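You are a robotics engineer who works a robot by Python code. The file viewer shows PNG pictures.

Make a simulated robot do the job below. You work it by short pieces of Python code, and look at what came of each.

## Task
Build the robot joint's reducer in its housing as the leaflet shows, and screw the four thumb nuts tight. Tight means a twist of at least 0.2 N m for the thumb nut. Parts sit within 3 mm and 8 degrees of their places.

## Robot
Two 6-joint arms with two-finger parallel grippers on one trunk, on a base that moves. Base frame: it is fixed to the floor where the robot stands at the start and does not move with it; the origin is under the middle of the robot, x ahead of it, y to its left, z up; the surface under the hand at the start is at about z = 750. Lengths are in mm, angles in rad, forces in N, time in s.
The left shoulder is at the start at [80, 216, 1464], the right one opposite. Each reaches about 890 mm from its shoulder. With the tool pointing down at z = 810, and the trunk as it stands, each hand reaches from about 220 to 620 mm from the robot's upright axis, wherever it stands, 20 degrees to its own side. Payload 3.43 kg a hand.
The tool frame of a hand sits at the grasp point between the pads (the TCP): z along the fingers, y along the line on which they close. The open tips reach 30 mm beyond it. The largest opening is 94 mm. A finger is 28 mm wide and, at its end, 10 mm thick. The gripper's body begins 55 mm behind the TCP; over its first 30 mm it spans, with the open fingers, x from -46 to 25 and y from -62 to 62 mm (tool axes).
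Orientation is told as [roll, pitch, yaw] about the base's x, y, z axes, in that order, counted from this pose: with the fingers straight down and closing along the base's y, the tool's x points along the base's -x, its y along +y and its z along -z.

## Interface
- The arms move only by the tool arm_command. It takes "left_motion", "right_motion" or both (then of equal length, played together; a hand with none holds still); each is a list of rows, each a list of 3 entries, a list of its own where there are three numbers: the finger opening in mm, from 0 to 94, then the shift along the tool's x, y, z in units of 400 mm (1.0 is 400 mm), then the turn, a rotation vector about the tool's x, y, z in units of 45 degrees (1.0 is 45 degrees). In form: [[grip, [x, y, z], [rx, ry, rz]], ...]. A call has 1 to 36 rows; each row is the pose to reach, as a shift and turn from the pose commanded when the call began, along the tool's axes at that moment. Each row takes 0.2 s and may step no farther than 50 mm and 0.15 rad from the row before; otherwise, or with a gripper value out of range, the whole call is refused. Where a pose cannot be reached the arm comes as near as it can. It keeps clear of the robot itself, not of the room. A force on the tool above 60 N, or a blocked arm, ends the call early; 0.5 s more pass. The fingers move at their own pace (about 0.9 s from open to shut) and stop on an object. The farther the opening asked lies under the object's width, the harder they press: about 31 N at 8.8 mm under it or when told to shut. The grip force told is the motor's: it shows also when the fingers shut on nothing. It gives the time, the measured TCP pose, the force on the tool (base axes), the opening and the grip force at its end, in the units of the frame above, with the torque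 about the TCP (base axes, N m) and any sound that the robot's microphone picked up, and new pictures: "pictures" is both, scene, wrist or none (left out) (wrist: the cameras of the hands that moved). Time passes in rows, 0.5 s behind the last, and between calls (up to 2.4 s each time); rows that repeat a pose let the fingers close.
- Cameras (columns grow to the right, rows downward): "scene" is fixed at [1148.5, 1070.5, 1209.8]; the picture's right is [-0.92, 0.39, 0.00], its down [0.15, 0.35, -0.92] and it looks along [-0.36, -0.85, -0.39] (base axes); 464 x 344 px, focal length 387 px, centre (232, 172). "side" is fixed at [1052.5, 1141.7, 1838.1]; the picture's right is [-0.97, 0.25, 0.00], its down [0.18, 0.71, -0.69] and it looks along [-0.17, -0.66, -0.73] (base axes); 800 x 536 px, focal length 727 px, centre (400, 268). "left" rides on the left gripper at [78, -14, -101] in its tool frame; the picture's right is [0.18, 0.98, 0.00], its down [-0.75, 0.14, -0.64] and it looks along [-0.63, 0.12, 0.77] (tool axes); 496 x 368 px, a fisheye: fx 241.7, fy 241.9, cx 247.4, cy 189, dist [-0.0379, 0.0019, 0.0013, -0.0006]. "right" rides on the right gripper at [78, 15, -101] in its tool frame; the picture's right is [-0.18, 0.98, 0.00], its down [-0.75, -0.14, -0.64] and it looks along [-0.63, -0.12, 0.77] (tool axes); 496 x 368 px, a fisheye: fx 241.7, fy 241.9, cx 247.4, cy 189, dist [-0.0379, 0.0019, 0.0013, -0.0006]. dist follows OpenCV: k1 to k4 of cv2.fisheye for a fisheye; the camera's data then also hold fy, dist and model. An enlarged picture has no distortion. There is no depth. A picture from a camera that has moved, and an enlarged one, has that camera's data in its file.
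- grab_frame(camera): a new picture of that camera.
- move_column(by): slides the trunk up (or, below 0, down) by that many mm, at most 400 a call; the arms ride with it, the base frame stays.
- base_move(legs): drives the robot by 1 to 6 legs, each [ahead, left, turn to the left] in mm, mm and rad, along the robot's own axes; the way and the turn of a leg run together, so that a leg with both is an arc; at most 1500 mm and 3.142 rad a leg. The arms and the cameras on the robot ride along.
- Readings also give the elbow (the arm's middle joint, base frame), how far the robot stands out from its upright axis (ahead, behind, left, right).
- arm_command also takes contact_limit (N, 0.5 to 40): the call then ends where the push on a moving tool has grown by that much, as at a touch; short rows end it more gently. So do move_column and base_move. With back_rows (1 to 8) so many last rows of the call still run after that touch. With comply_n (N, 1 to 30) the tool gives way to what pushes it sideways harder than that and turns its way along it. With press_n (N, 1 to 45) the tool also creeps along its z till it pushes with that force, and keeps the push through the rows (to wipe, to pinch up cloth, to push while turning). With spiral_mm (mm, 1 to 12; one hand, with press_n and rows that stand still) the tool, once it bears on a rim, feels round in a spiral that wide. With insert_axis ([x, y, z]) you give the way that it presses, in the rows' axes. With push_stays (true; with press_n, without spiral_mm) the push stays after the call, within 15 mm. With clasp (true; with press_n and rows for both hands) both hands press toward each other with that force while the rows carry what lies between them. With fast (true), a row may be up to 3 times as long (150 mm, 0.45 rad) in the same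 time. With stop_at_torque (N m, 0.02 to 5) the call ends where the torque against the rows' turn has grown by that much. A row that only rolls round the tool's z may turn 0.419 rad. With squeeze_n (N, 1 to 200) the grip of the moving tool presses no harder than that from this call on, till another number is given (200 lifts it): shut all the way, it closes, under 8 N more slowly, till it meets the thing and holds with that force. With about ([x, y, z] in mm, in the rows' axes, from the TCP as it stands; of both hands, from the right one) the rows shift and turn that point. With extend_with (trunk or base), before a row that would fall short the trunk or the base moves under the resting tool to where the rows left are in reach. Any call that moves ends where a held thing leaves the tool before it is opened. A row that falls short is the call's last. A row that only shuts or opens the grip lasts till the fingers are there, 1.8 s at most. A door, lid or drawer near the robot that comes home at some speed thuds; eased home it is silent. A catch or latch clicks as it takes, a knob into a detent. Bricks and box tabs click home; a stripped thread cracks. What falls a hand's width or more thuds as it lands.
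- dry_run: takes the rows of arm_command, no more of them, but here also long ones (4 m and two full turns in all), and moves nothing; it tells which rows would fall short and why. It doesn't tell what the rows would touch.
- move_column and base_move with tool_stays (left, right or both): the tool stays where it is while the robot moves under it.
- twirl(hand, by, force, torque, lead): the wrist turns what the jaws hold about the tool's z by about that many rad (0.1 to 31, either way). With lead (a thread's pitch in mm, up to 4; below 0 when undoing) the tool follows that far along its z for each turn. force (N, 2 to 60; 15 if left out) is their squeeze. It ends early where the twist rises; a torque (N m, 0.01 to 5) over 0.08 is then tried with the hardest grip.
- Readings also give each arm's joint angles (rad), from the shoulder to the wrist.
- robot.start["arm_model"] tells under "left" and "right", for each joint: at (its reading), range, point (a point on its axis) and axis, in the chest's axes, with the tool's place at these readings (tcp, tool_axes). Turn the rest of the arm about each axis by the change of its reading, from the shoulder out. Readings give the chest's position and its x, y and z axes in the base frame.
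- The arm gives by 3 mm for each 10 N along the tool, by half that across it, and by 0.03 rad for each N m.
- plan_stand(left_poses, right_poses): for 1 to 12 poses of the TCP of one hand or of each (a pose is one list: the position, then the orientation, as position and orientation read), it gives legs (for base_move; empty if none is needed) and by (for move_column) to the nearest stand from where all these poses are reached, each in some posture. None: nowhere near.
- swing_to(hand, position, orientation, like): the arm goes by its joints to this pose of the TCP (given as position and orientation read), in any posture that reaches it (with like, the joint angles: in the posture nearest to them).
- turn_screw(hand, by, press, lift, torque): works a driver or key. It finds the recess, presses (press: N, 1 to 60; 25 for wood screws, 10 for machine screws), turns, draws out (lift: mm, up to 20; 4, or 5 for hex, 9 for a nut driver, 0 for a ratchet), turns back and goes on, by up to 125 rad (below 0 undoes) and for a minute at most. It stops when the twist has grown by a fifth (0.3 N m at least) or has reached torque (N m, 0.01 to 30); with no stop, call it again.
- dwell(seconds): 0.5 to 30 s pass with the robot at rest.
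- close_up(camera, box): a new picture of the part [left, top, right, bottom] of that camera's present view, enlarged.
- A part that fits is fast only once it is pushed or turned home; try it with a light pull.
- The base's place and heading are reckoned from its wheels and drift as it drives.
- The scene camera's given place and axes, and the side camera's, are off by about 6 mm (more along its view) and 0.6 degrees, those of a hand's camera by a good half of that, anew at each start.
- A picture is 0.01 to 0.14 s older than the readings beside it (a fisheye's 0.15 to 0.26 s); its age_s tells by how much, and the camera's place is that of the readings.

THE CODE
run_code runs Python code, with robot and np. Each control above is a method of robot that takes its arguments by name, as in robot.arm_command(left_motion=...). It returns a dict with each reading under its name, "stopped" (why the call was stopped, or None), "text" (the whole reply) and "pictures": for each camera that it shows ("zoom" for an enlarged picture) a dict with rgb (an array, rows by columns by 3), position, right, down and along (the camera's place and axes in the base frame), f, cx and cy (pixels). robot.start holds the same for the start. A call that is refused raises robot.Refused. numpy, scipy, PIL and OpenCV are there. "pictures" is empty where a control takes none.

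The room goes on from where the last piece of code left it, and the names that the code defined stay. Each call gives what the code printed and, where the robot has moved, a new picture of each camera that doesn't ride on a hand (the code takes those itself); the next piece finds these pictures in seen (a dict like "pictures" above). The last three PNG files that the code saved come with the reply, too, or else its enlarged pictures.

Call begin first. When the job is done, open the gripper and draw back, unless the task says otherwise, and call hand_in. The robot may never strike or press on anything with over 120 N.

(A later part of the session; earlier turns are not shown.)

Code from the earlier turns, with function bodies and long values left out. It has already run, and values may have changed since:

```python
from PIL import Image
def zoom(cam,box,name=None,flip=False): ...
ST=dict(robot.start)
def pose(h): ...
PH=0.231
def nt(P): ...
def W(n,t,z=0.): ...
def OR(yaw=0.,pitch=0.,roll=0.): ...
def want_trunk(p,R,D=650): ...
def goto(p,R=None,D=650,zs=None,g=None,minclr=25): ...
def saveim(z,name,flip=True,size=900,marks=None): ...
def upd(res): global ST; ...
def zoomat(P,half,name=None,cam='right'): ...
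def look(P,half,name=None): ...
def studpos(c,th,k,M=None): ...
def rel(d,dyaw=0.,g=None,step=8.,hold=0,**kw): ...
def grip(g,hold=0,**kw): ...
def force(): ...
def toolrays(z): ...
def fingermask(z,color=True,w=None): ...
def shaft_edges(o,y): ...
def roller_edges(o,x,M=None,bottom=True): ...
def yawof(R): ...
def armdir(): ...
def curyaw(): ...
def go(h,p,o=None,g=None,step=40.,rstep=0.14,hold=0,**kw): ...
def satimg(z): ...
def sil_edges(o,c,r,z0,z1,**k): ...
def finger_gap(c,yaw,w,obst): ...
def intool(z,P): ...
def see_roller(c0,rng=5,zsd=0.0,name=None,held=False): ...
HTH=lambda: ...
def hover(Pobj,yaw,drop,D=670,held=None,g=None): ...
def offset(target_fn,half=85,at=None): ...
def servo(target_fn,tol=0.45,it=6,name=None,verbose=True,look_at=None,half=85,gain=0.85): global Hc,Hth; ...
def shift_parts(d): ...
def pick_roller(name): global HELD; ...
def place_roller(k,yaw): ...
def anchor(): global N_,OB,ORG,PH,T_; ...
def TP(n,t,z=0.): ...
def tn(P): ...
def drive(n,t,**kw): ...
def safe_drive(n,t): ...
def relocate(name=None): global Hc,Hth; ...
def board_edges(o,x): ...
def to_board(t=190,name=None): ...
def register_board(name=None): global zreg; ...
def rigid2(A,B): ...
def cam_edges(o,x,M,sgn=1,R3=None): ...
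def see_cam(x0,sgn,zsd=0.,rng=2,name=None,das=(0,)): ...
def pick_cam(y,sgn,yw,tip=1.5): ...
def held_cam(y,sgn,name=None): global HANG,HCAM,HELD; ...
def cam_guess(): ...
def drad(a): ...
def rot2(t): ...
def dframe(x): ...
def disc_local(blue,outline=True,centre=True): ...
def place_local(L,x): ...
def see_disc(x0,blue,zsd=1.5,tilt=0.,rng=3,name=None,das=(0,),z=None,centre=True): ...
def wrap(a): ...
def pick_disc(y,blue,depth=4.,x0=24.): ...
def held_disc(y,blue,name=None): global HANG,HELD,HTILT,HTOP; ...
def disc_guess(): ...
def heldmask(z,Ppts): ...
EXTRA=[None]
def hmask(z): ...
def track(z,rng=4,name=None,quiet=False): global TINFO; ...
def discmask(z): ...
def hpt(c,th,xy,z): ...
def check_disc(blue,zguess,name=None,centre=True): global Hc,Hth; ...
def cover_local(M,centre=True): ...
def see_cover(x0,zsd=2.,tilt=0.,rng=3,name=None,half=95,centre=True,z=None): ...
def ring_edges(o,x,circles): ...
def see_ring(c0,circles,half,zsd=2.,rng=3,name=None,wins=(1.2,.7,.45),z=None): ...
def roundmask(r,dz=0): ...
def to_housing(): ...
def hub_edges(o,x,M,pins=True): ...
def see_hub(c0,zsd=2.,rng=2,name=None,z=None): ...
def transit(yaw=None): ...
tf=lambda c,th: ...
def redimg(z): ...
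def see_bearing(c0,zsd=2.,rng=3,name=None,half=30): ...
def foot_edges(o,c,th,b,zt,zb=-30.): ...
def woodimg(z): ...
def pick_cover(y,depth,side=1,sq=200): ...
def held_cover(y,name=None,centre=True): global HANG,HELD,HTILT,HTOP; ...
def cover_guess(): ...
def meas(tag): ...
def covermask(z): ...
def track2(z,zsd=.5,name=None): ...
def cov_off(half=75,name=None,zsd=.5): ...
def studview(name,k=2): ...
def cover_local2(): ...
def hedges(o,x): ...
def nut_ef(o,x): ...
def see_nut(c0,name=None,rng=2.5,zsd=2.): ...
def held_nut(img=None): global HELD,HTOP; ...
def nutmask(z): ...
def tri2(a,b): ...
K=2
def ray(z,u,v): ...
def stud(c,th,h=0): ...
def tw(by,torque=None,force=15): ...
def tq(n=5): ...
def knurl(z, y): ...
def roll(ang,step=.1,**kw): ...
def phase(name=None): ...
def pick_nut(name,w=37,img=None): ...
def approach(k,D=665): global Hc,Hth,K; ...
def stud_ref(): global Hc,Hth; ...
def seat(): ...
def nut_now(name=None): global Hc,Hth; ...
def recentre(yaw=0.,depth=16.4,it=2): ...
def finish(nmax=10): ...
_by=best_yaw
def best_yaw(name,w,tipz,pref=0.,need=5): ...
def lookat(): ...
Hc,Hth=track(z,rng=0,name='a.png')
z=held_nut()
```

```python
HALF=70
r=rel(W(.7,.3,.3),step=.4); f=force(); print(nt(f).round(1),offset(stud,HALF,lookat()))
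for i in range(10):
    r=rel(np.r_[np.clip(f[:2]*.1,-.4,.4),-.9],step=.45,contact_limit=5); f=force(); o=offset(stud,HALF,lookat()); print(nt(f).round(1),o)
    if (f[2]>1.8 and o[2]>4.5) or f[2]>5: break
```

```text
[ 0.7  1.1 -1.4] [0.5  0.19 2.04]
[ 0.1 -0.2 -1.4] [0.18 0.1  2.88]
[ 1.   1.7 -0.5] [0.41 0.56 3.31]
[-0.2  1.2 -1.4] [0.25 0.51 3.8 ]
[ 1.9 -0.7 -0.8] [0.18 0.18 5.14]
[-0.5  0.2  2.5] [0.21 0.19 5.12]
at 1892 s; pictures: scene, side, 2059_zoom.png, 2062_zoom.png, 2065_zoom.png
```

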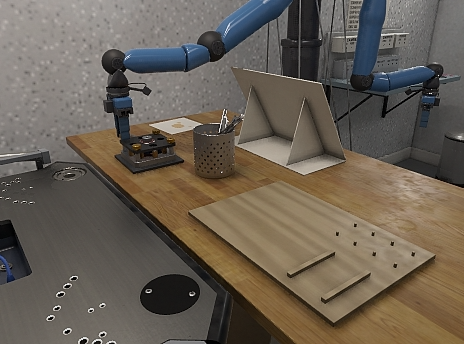

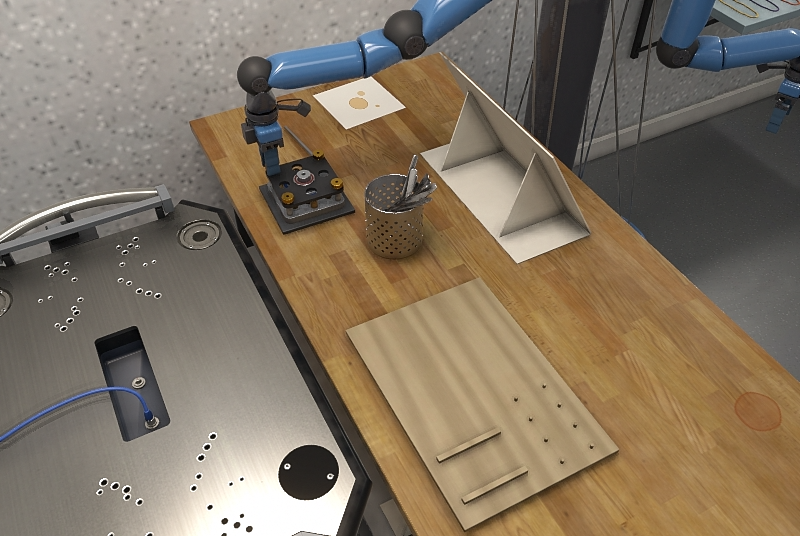

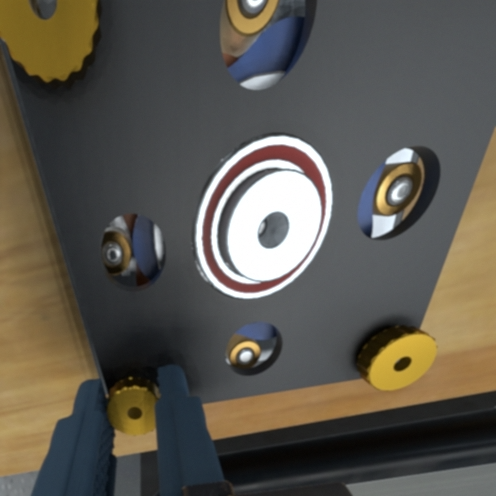

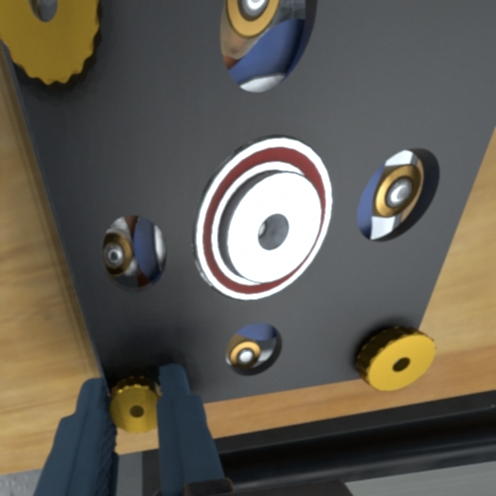

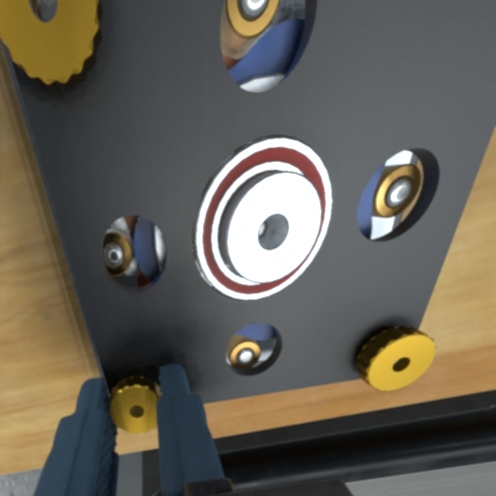

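```python
HALF=60
nut_now()
r=tw(17,0.3); y=recentre(depth=16.8)
if r['stopped'] is None:
    r=tw(10,0.3); y=recentre()
print(finish(14))
```

```text
nut top over cover [ 0.49 -0.2  18.2 ] in tool [-0.59  0.45 16.63] 44 0.05 housing [ 912.53 -301.67  783.26] -0.04
fingers rolled: 17.0
strokes: 7
stopped: None | yaw -74.5 w 38.3 [ 969.17 -358.13  849.7 ]
  nut top over cover [ 0.44 -0.15 15.64] in tool [-0.17  1.26 16.62] 62 0.046 housing [ 912.19 -302.09  782.72] 0.02
  nut top over cover [ 0.45 -0.14 15.55] in tool [-0.06  1.21 17.34] 62 0.036 housing [ 912.33 -302.44  782.16] -0.06
fingers rolled: 10.001
strokes: 5
stopped: None | yaw -32.8 w 38.6 [ 969.35 -357.66  850.5 ]
  nut top over cover [ 0.35 -0.16 14.33] in tool [ 1.01  0.78 18.04] 62 0.038 housing [ 912.73 -301.7   782.56] -0.04
  nut top over cover [ 0.37 -0.15 14.47] in tool [-0.05  1.32 15.72] 63 0.034 housing [ 912.56 -301.34  781.55] -0.06
  knurl 1.9 in tool [-0.04  1.32 15.72]
  rolled 13.8 T [-0.02, 0.09, 0.26] F [-0.5, 0.6, 0.3] w 24.4 None
  knurl 7.7 in tool [ 0.16  0.46 15.32]
   => torque 0.26 nut turned 14.2
  rolled 13.8 T [0.08, 0.07, 0.25] F [-0.5, -0.4, 1.5] w 24.0 None
  knurl 4.8 in tool [-0.12  0.81 15.79]
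   => torque 0.25 nut turned 2.9
  rolled 14.1 T [-0.11, -0.03, 0.17] F [1.4, -1.1, 0.0] w 24.1 None
  knurl 4.1 in tool [-0.14  0.   17.2 ]
   => torque 0.17 nut turned 0.7
  rolled 14.0 T [0.06, 0.01, 0.06] F [0.0, -1.0, -0.1] w 23.9 None
  knurl 3.6 in tool [ 0.02  0.23 16.14]
   => torque 0.06 nut turned 0.6
  rolled 14.0 T [-0.07, -0.03, 0.11] F [0.0, -1.2, -0.2] w 23.9 None
  knurl 3.1 in tool [-0.74  0.75 15.95]
   => torque 0.11 nut turned 0.5
  rolled 13.7 T [-0.01, -0.02, 0.22] F [0.4, 0.3, 1.5] w 23.9 None
  knurl 2.8 in tool [ 0.45  0.54 14.99]
   => torque 0.22 nut turned 0.3
  rolled 14.0 T [-0.09, -0.04, 0.09] F [1.0, -2.0, -1.7] w 24.2 None
  knurl 2.4 in tool [-0.63  0.54 16.31]
   => torque 0.09 nut turned 0.4
  rolled 14.1 T [-0.01, 0.0, 0.08] F [3.1, 1.2, 2.7] w 24.0 None
  knurl 2.1 in tool [-0.5  -0.12 15.39]
   => torque 0.08 nut turned 0.3
  rolled 13.8 T [-0.03, -0.06, 0.16] F [-1.3, -0.1, 0.2] w 23.9 None
  knurl 1.7 in tool [-0.28  1.11 15.46]
   => torque 0.16 nut turned 0.3
  rolled 14.2 T [-0.02, -0.04, 0.05] F [-2.9, -0.4, -2.2] w 23.8 None
  knurl 1.4 in tool [-0.52  0.89 15.39]
   => torque 0.05 nut turned 0.4
  rolled 14.0 T [0.0, -0.01, 0.14] F [-2.1, 1.6, 0.1] w 23.7 None
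  knurl 0.9 in tool [-1.04  0.39 15.57]
   => torque 0.14 nut turned 0.4
  rolled 14.3 T [0.05, -0.01, 0.15] F [0.4, 2.0, -0.6] w 23.8 None
  knurl 0.7 in tool [-0.26  0.56 15.26]
   => torque 0.15 nut turned 0.3
  rolled 14.2 T [0.04, 0.02, 0.17] F [-1.4, 2.3, 1.2] w 24.0 None
  knurl 0.5 in tool [-0.82  0.69 14.89]
   => torque 0.17 nut turned 0.1
  rolled 13.9 T [0.04, 0.01, 0.14] F [0.7, -0.1, -0.3] w 24.1 None
  knurl 0.4 in tool [-0.83  0.36 15.96]
   => torque 0.14 nut turned 0.2
False
at 2061 s; pictures: scene, side, 2159_zoom.png, 2165_zoom.png, 2171_zoom.png
```

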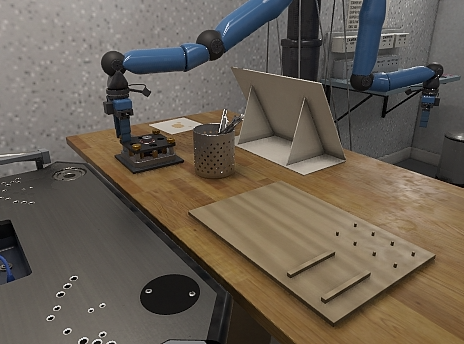

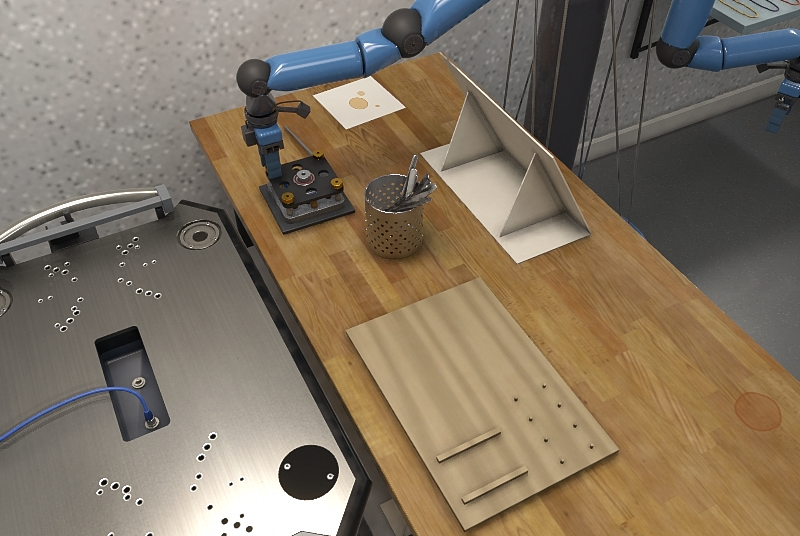

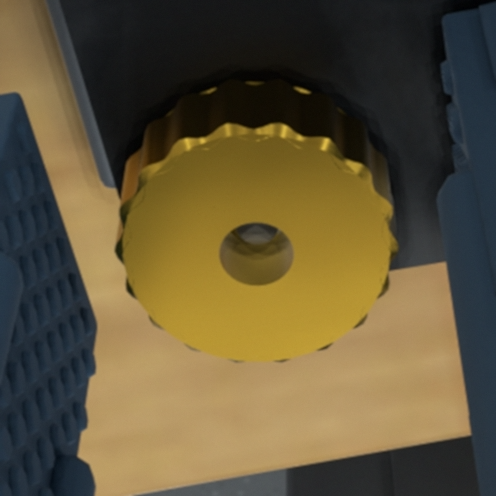

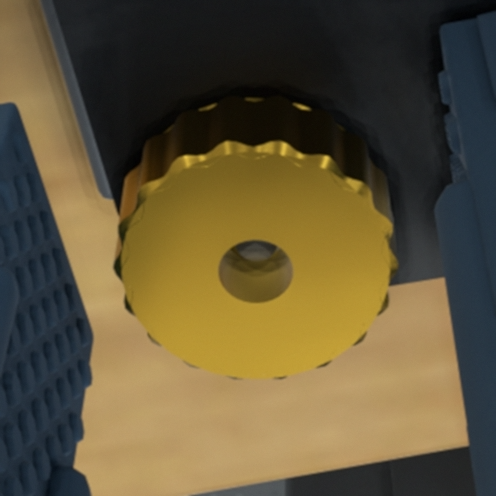

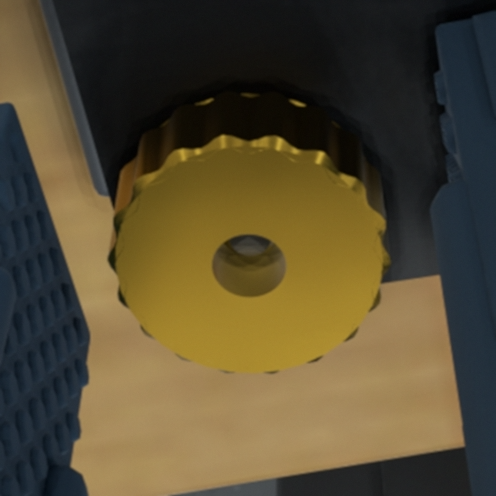

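```python
y=recentre(depth=16.3)
k=phase()
grip(0,hold=1)
for i in range(7): roll(.2,.1)
grip(38,hold=1); rel([0,0,0],dyaw=-yawof(pose('right')[1])); k2=phase('a.png')
```

```text
nut top over cover [ 0.4   0.02 14.34] in tool [-0.8   0.37 15.91] 63 0.047 housing [ 912.12 -302.37  782.08] -0.02
  nut top over cover [ 0.44 -0.03 14.42] in tool [ 0.12  0.94 15.55] 62 0.051 housing [ 912.45 -302.57  782.41] -0.11
  knurl 0.3 in tool [ 0.35  0.97 15.17]
  rolled 11.3 T [0.03, 0.03, 0.06] F [-1.6, 2.5, -0.6] w 24.2 None
  rolled 11.5 T [0.0, 0.01, 0.31] F [-1.5, 3.0, -0.1] w 24.2 None
  rolled 10.9 T [0.06, 0.05, 0.33] F [-0.4, 2.3, 0.5] w 24.2 None
  rolled 11.9 T [0.05, 0.08, 0.33] F [-2.8, 1.7, 0.4] w 24.0 None
  rolled 11.5 T [0.2, -0.06, 0.18] F [0.2, 1.8, -0.1] w 24.1 None
  rolled 11.6 T [0.07, -0.02, 0.12] F [1.5, -0.7, 1.4] w 24.0 None
  rolled 11.0 T [0.06, -0.05, 0.27] F [-0.7, 0.1, -0.1] w 24.4 None
  knurl -4.9 in tool [ 0.77  2.01 15.74]
at 2074 s; pictures: scene, side, a.png
```

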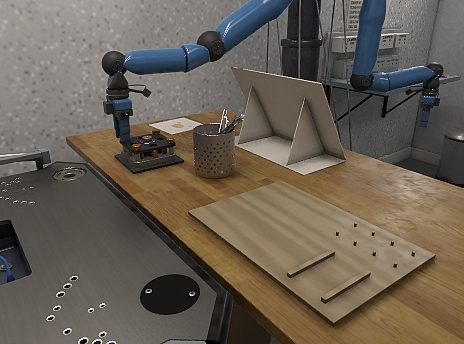

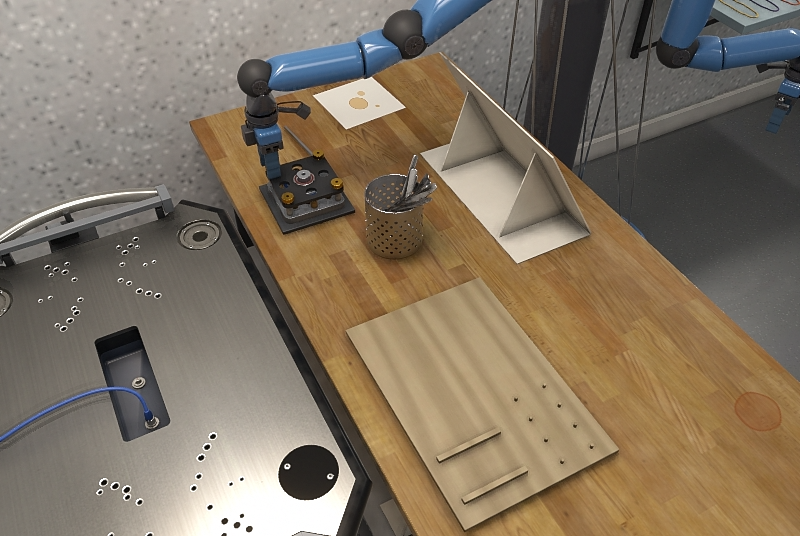

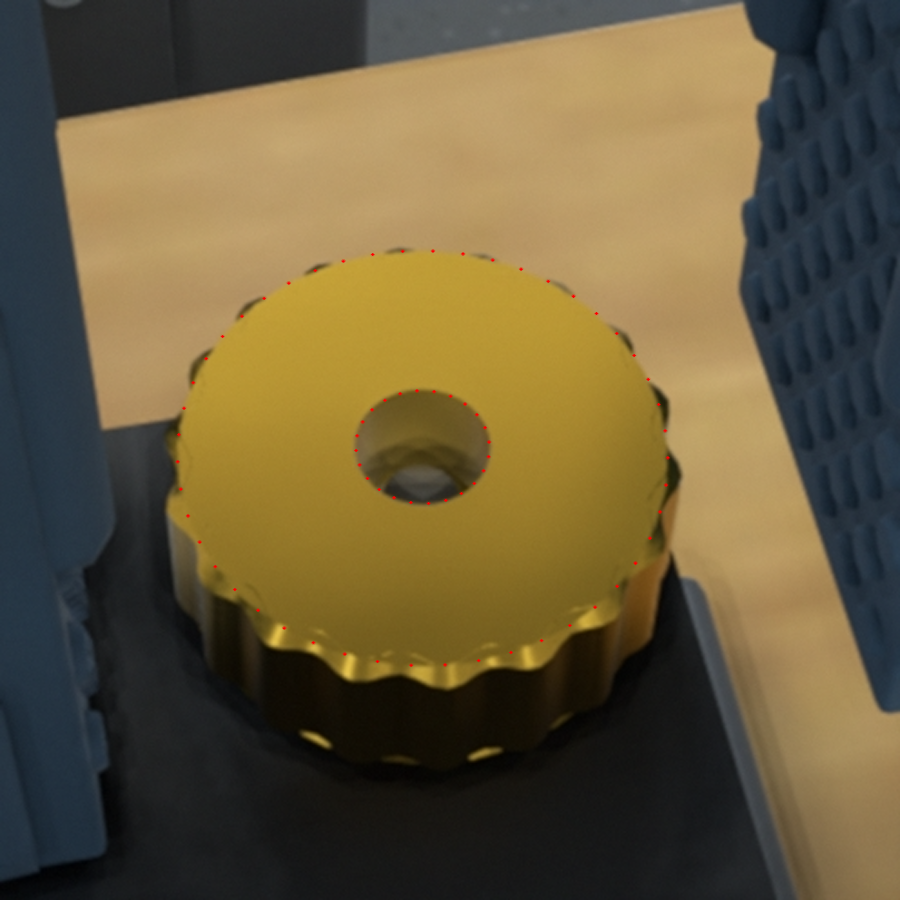

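```python
def recheck(k):
    global K,Hc,Hth
    K=k; rel([0,0,32],step=6)
    top=stud(Hc,Hth)+[0,0,4.5]; p=top+[0,0,16.3+32]
    goto(p,OR(0),zs=want_trunk(p-[0,0,32],OR(0),665),g=38)
    z,y,info=see_nut(top,rng=4); assert info['inl']>50; print('nut',k,nt(y-top).round(1))
    for dz in (16,6,0):
        r=rel(y-(z['tp']+z['tR']@[0,.4,16.6+dz]),step=2.5,contact_limit=5); assert r['stopped'] is None
        z,y,info=see_nut(y,rng=2)
    print('  in tool',intool(z,y).round(1))
    for rep in range(2):
        k1=phase(); grip(0,hold=1); T=[]
        for i in range(6):
            n=2; rows=[[0.,[0,0,0],[0,0,.2*(j+1)/n/(np.pi/4)]] for j in range(n)]; r=upd(robot.arm_command(right_motion=rows)); T.append(ST['right_wrist_torque'][2])
            if r['stopped'] or 'sound' in r['text'] or 'heard' in r['text']: print(r['text'])
        grip(38,hold=1); rel([0,0,0],dyaw=-yawof(pose('right')[1])); k2=phase(); dk=(k1-k2+3)%20-3; print('  torques',T,'nut turned',round(dk,1))
        if max(T)>=.28 and dk<6: break
EXTRA[0]=None
for k in (0,1,2): recheck(k)
```

```text
nut 0 [ 1.   0.5 -0.6]
  in tool [-0.1  1.  16.8]
  knurl -7.0 in tool [-0.11  0.96 16.94]
  knurl -4.4 in tool [-0.85  0.24 17.64]
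  torques [0.12, 0.26, 0.28, 0.29, 0.29, 0.14] nut turned -2.6
nut 1 [ 0.8  0.6 -0.1]
  in tool [-0.2  0.6 17.5]
  knurl 3.1 in tool [-0.22  0.6  17.49]
  knurl -3.0 in tool [-0.8   0.79 16.18]
  torques [0.13, 0.27, 0.32, 0.28, 0.16, 0.17] nut turned 6.1
  knurl -3.0 in tool [-0.83  0.77 16.27]
  knurl -5.0 in tool [-0.48 -0.07 16.95]
  torques [0.24, 0.24, 0.09, 0.32, 0.19, 0.13] nut turned 2.0
nut 2 [ 0.8  0.6 -0.1]
  in tool [-0.1  0.2 16.3]
  knurl 5.0 in tool [-0.01  0.28 16.12]
  knurl 6.9 in tool [-0.07 -0.3  16.55]
  torques [0.18, 0.29, 0.22, 0.09, 0.31, 0.24] nut turned -2.0
at 2146 s; pictures: scene, side, 2268_zoom.png, 2269_zoom.png, 2280_zoom.png
```

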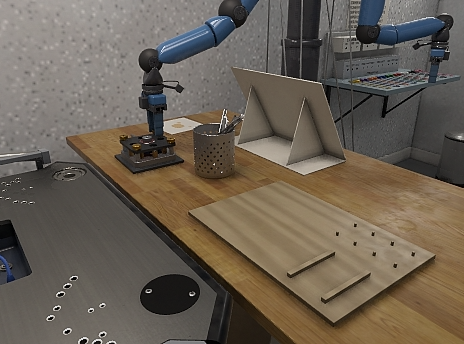

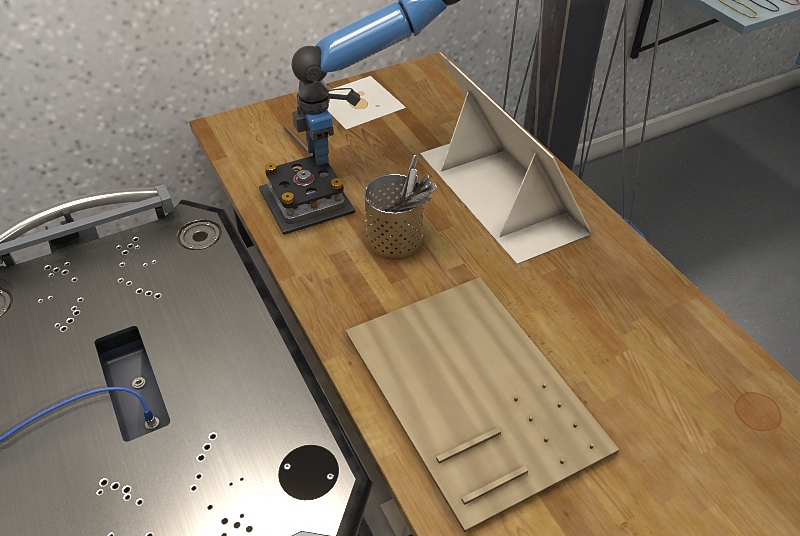

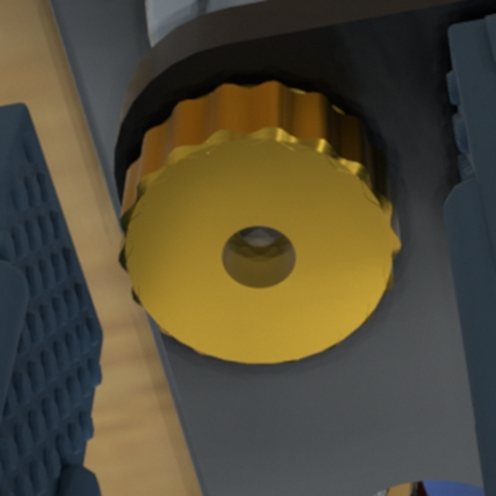

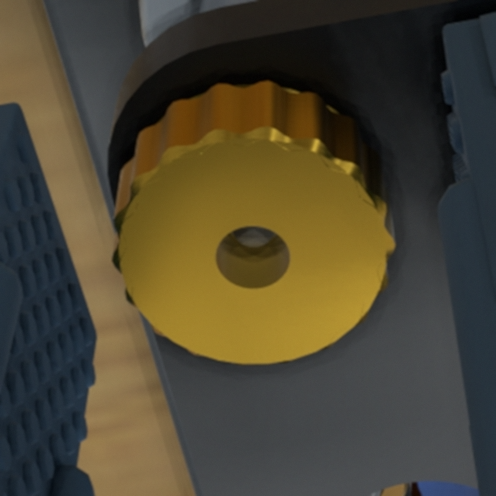

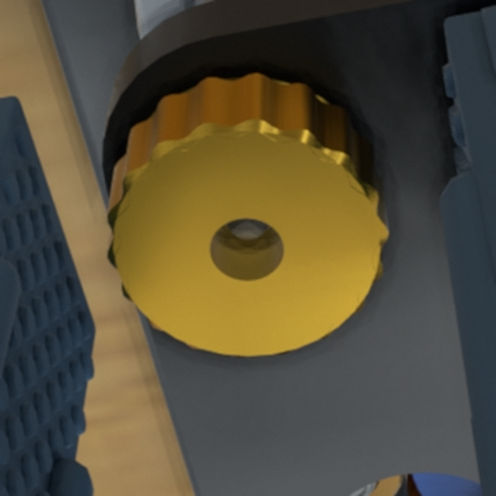

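```python
rel([0,0,35],step=6)
goto(Hc+W(35,0,150),OR(0),D=665,g=94)
z,y,info=see_cover(np.r_[Hc+[0,0,35],Hth],zsd=3,tilt=.1,rng=2,half=100,centre=False)
print('cover',tn(y[:3]),np.degrees(wrap(y[3]-PH)).round(2),np.degrees(y[4:]).round(2),info['inl'],info['med']); saveim(z,'a.png')
for k in range(4):
    s=studpos(y[:3],y[3],k)+[0,0,14.5]; zz,yy,inf=see_nut(s,rng=2); print(k,nt(yy-s+[0,0,14.5]).round(1),inf['inl'])
transit(0)
zs=zoom('scene',[105,120,195,185]); saveim(zs,'b.png',flip=False)
a=np.asarray(robot.start['pictures']['side']['rgb']); b=np.asarray(robot.grab_frame(camera='side')['pictures']['side']['rgb'])
Image.fromarray(np.vstack([a,b])).save('c.png')
```

```text
cover [ 912.38 -302.46  816.72] 0.0 [0.08 0.02] 118 0.068
0 [ 0.9  0.5 14.5] 56
1 [ 0.5  0.9 14.1] 56
2 [ 0.2  0.3 14.1] 70
3 [ 0.9 -0.1 14. ] 71
at 2153 s; pictures: scene, side, a.png, b.png, c.png
```

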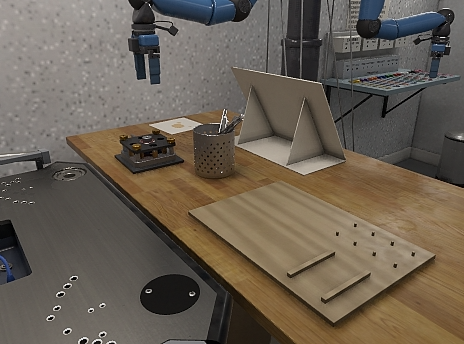

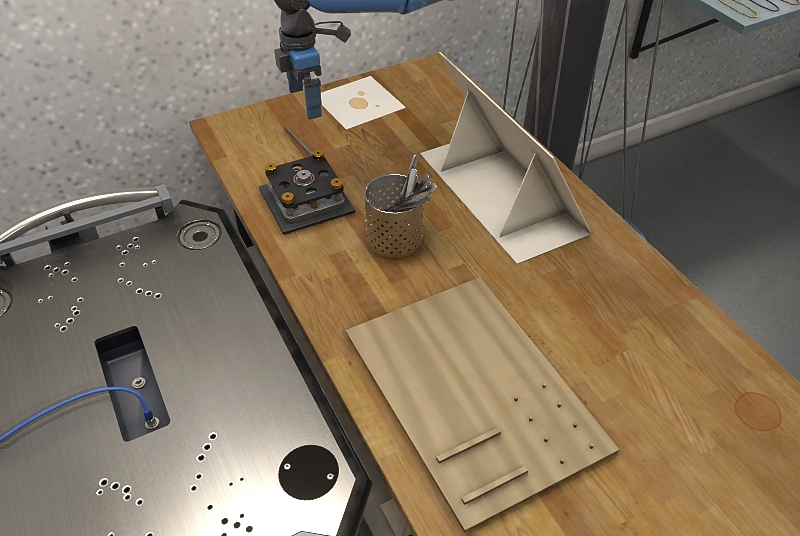

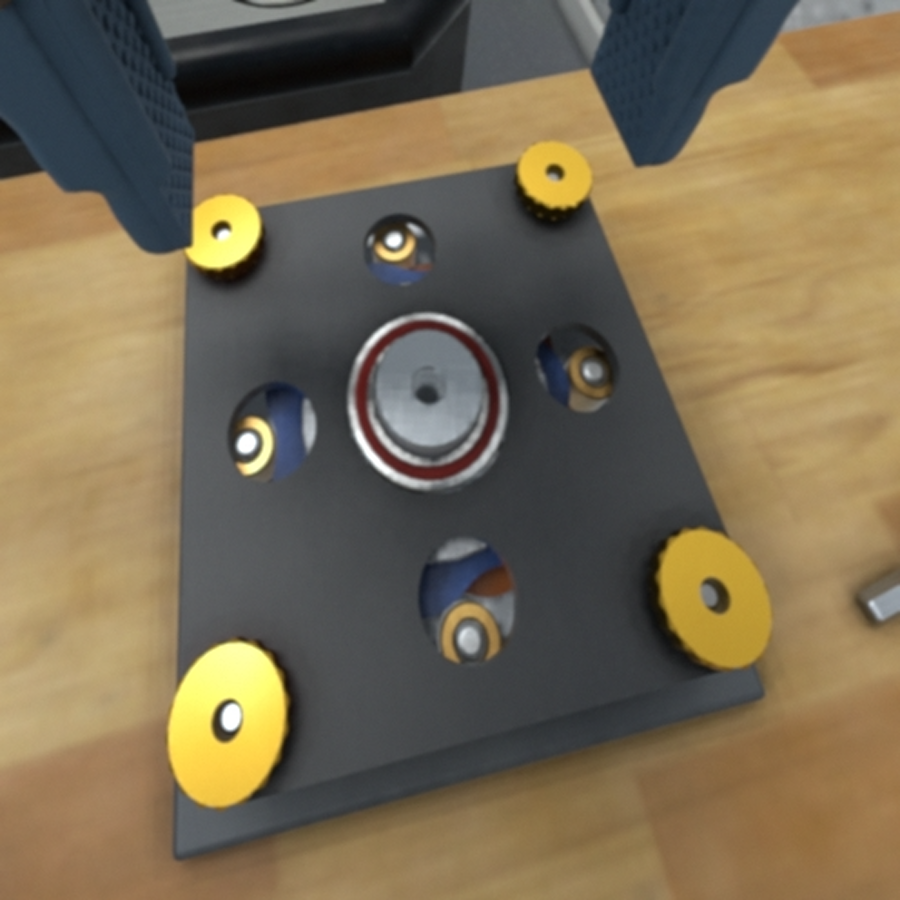

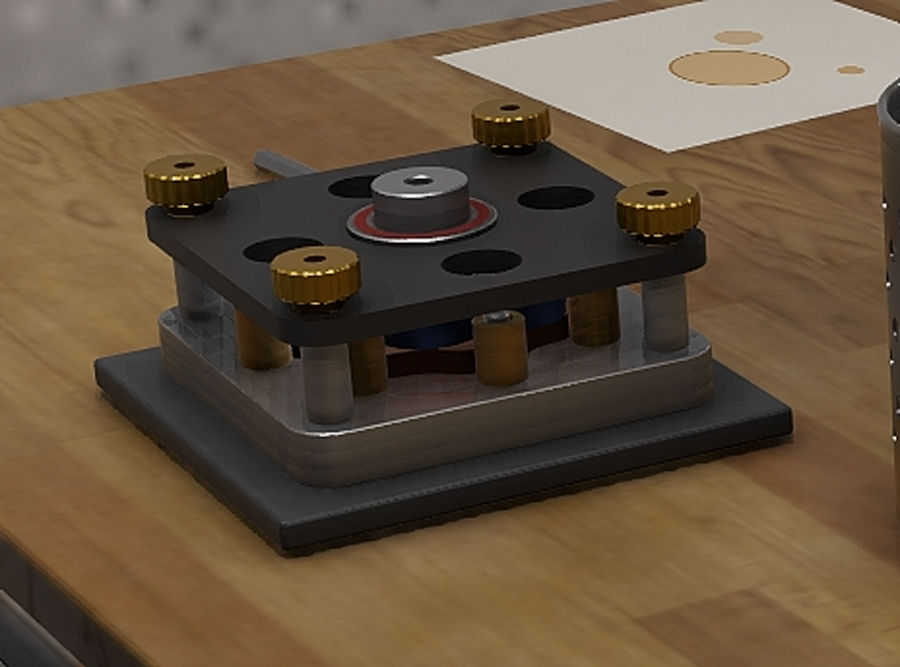

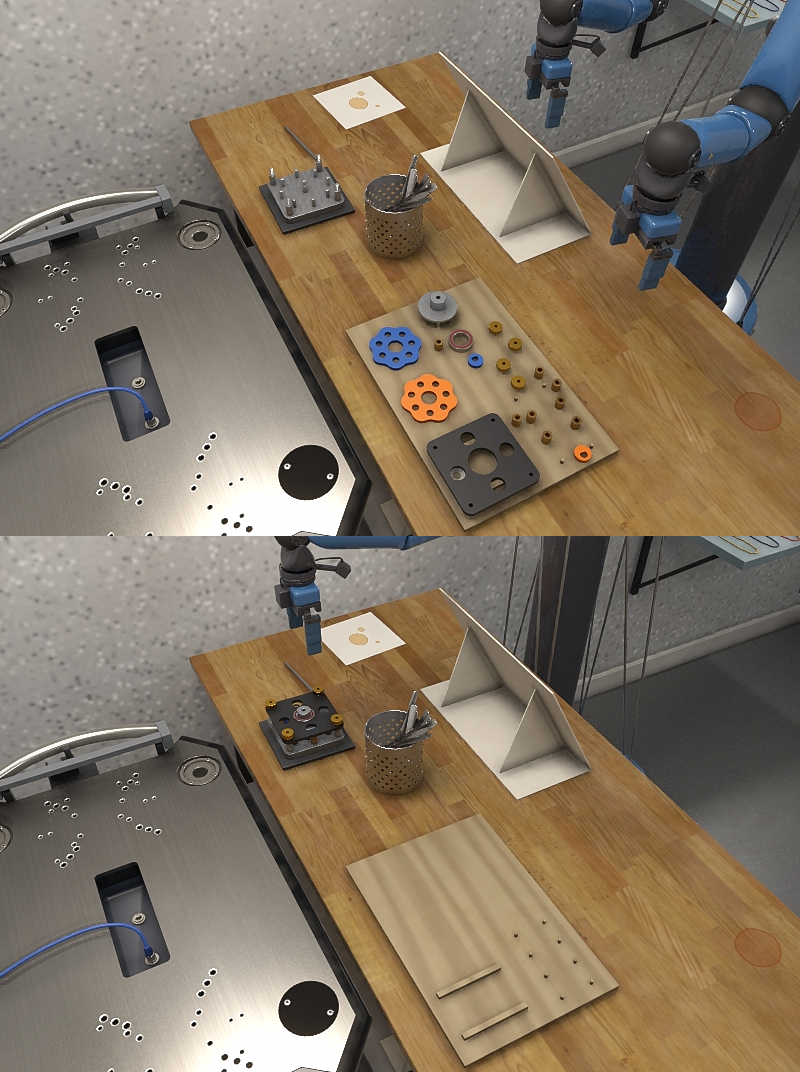

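Request:
hand_in()

```text
Handed in.
```

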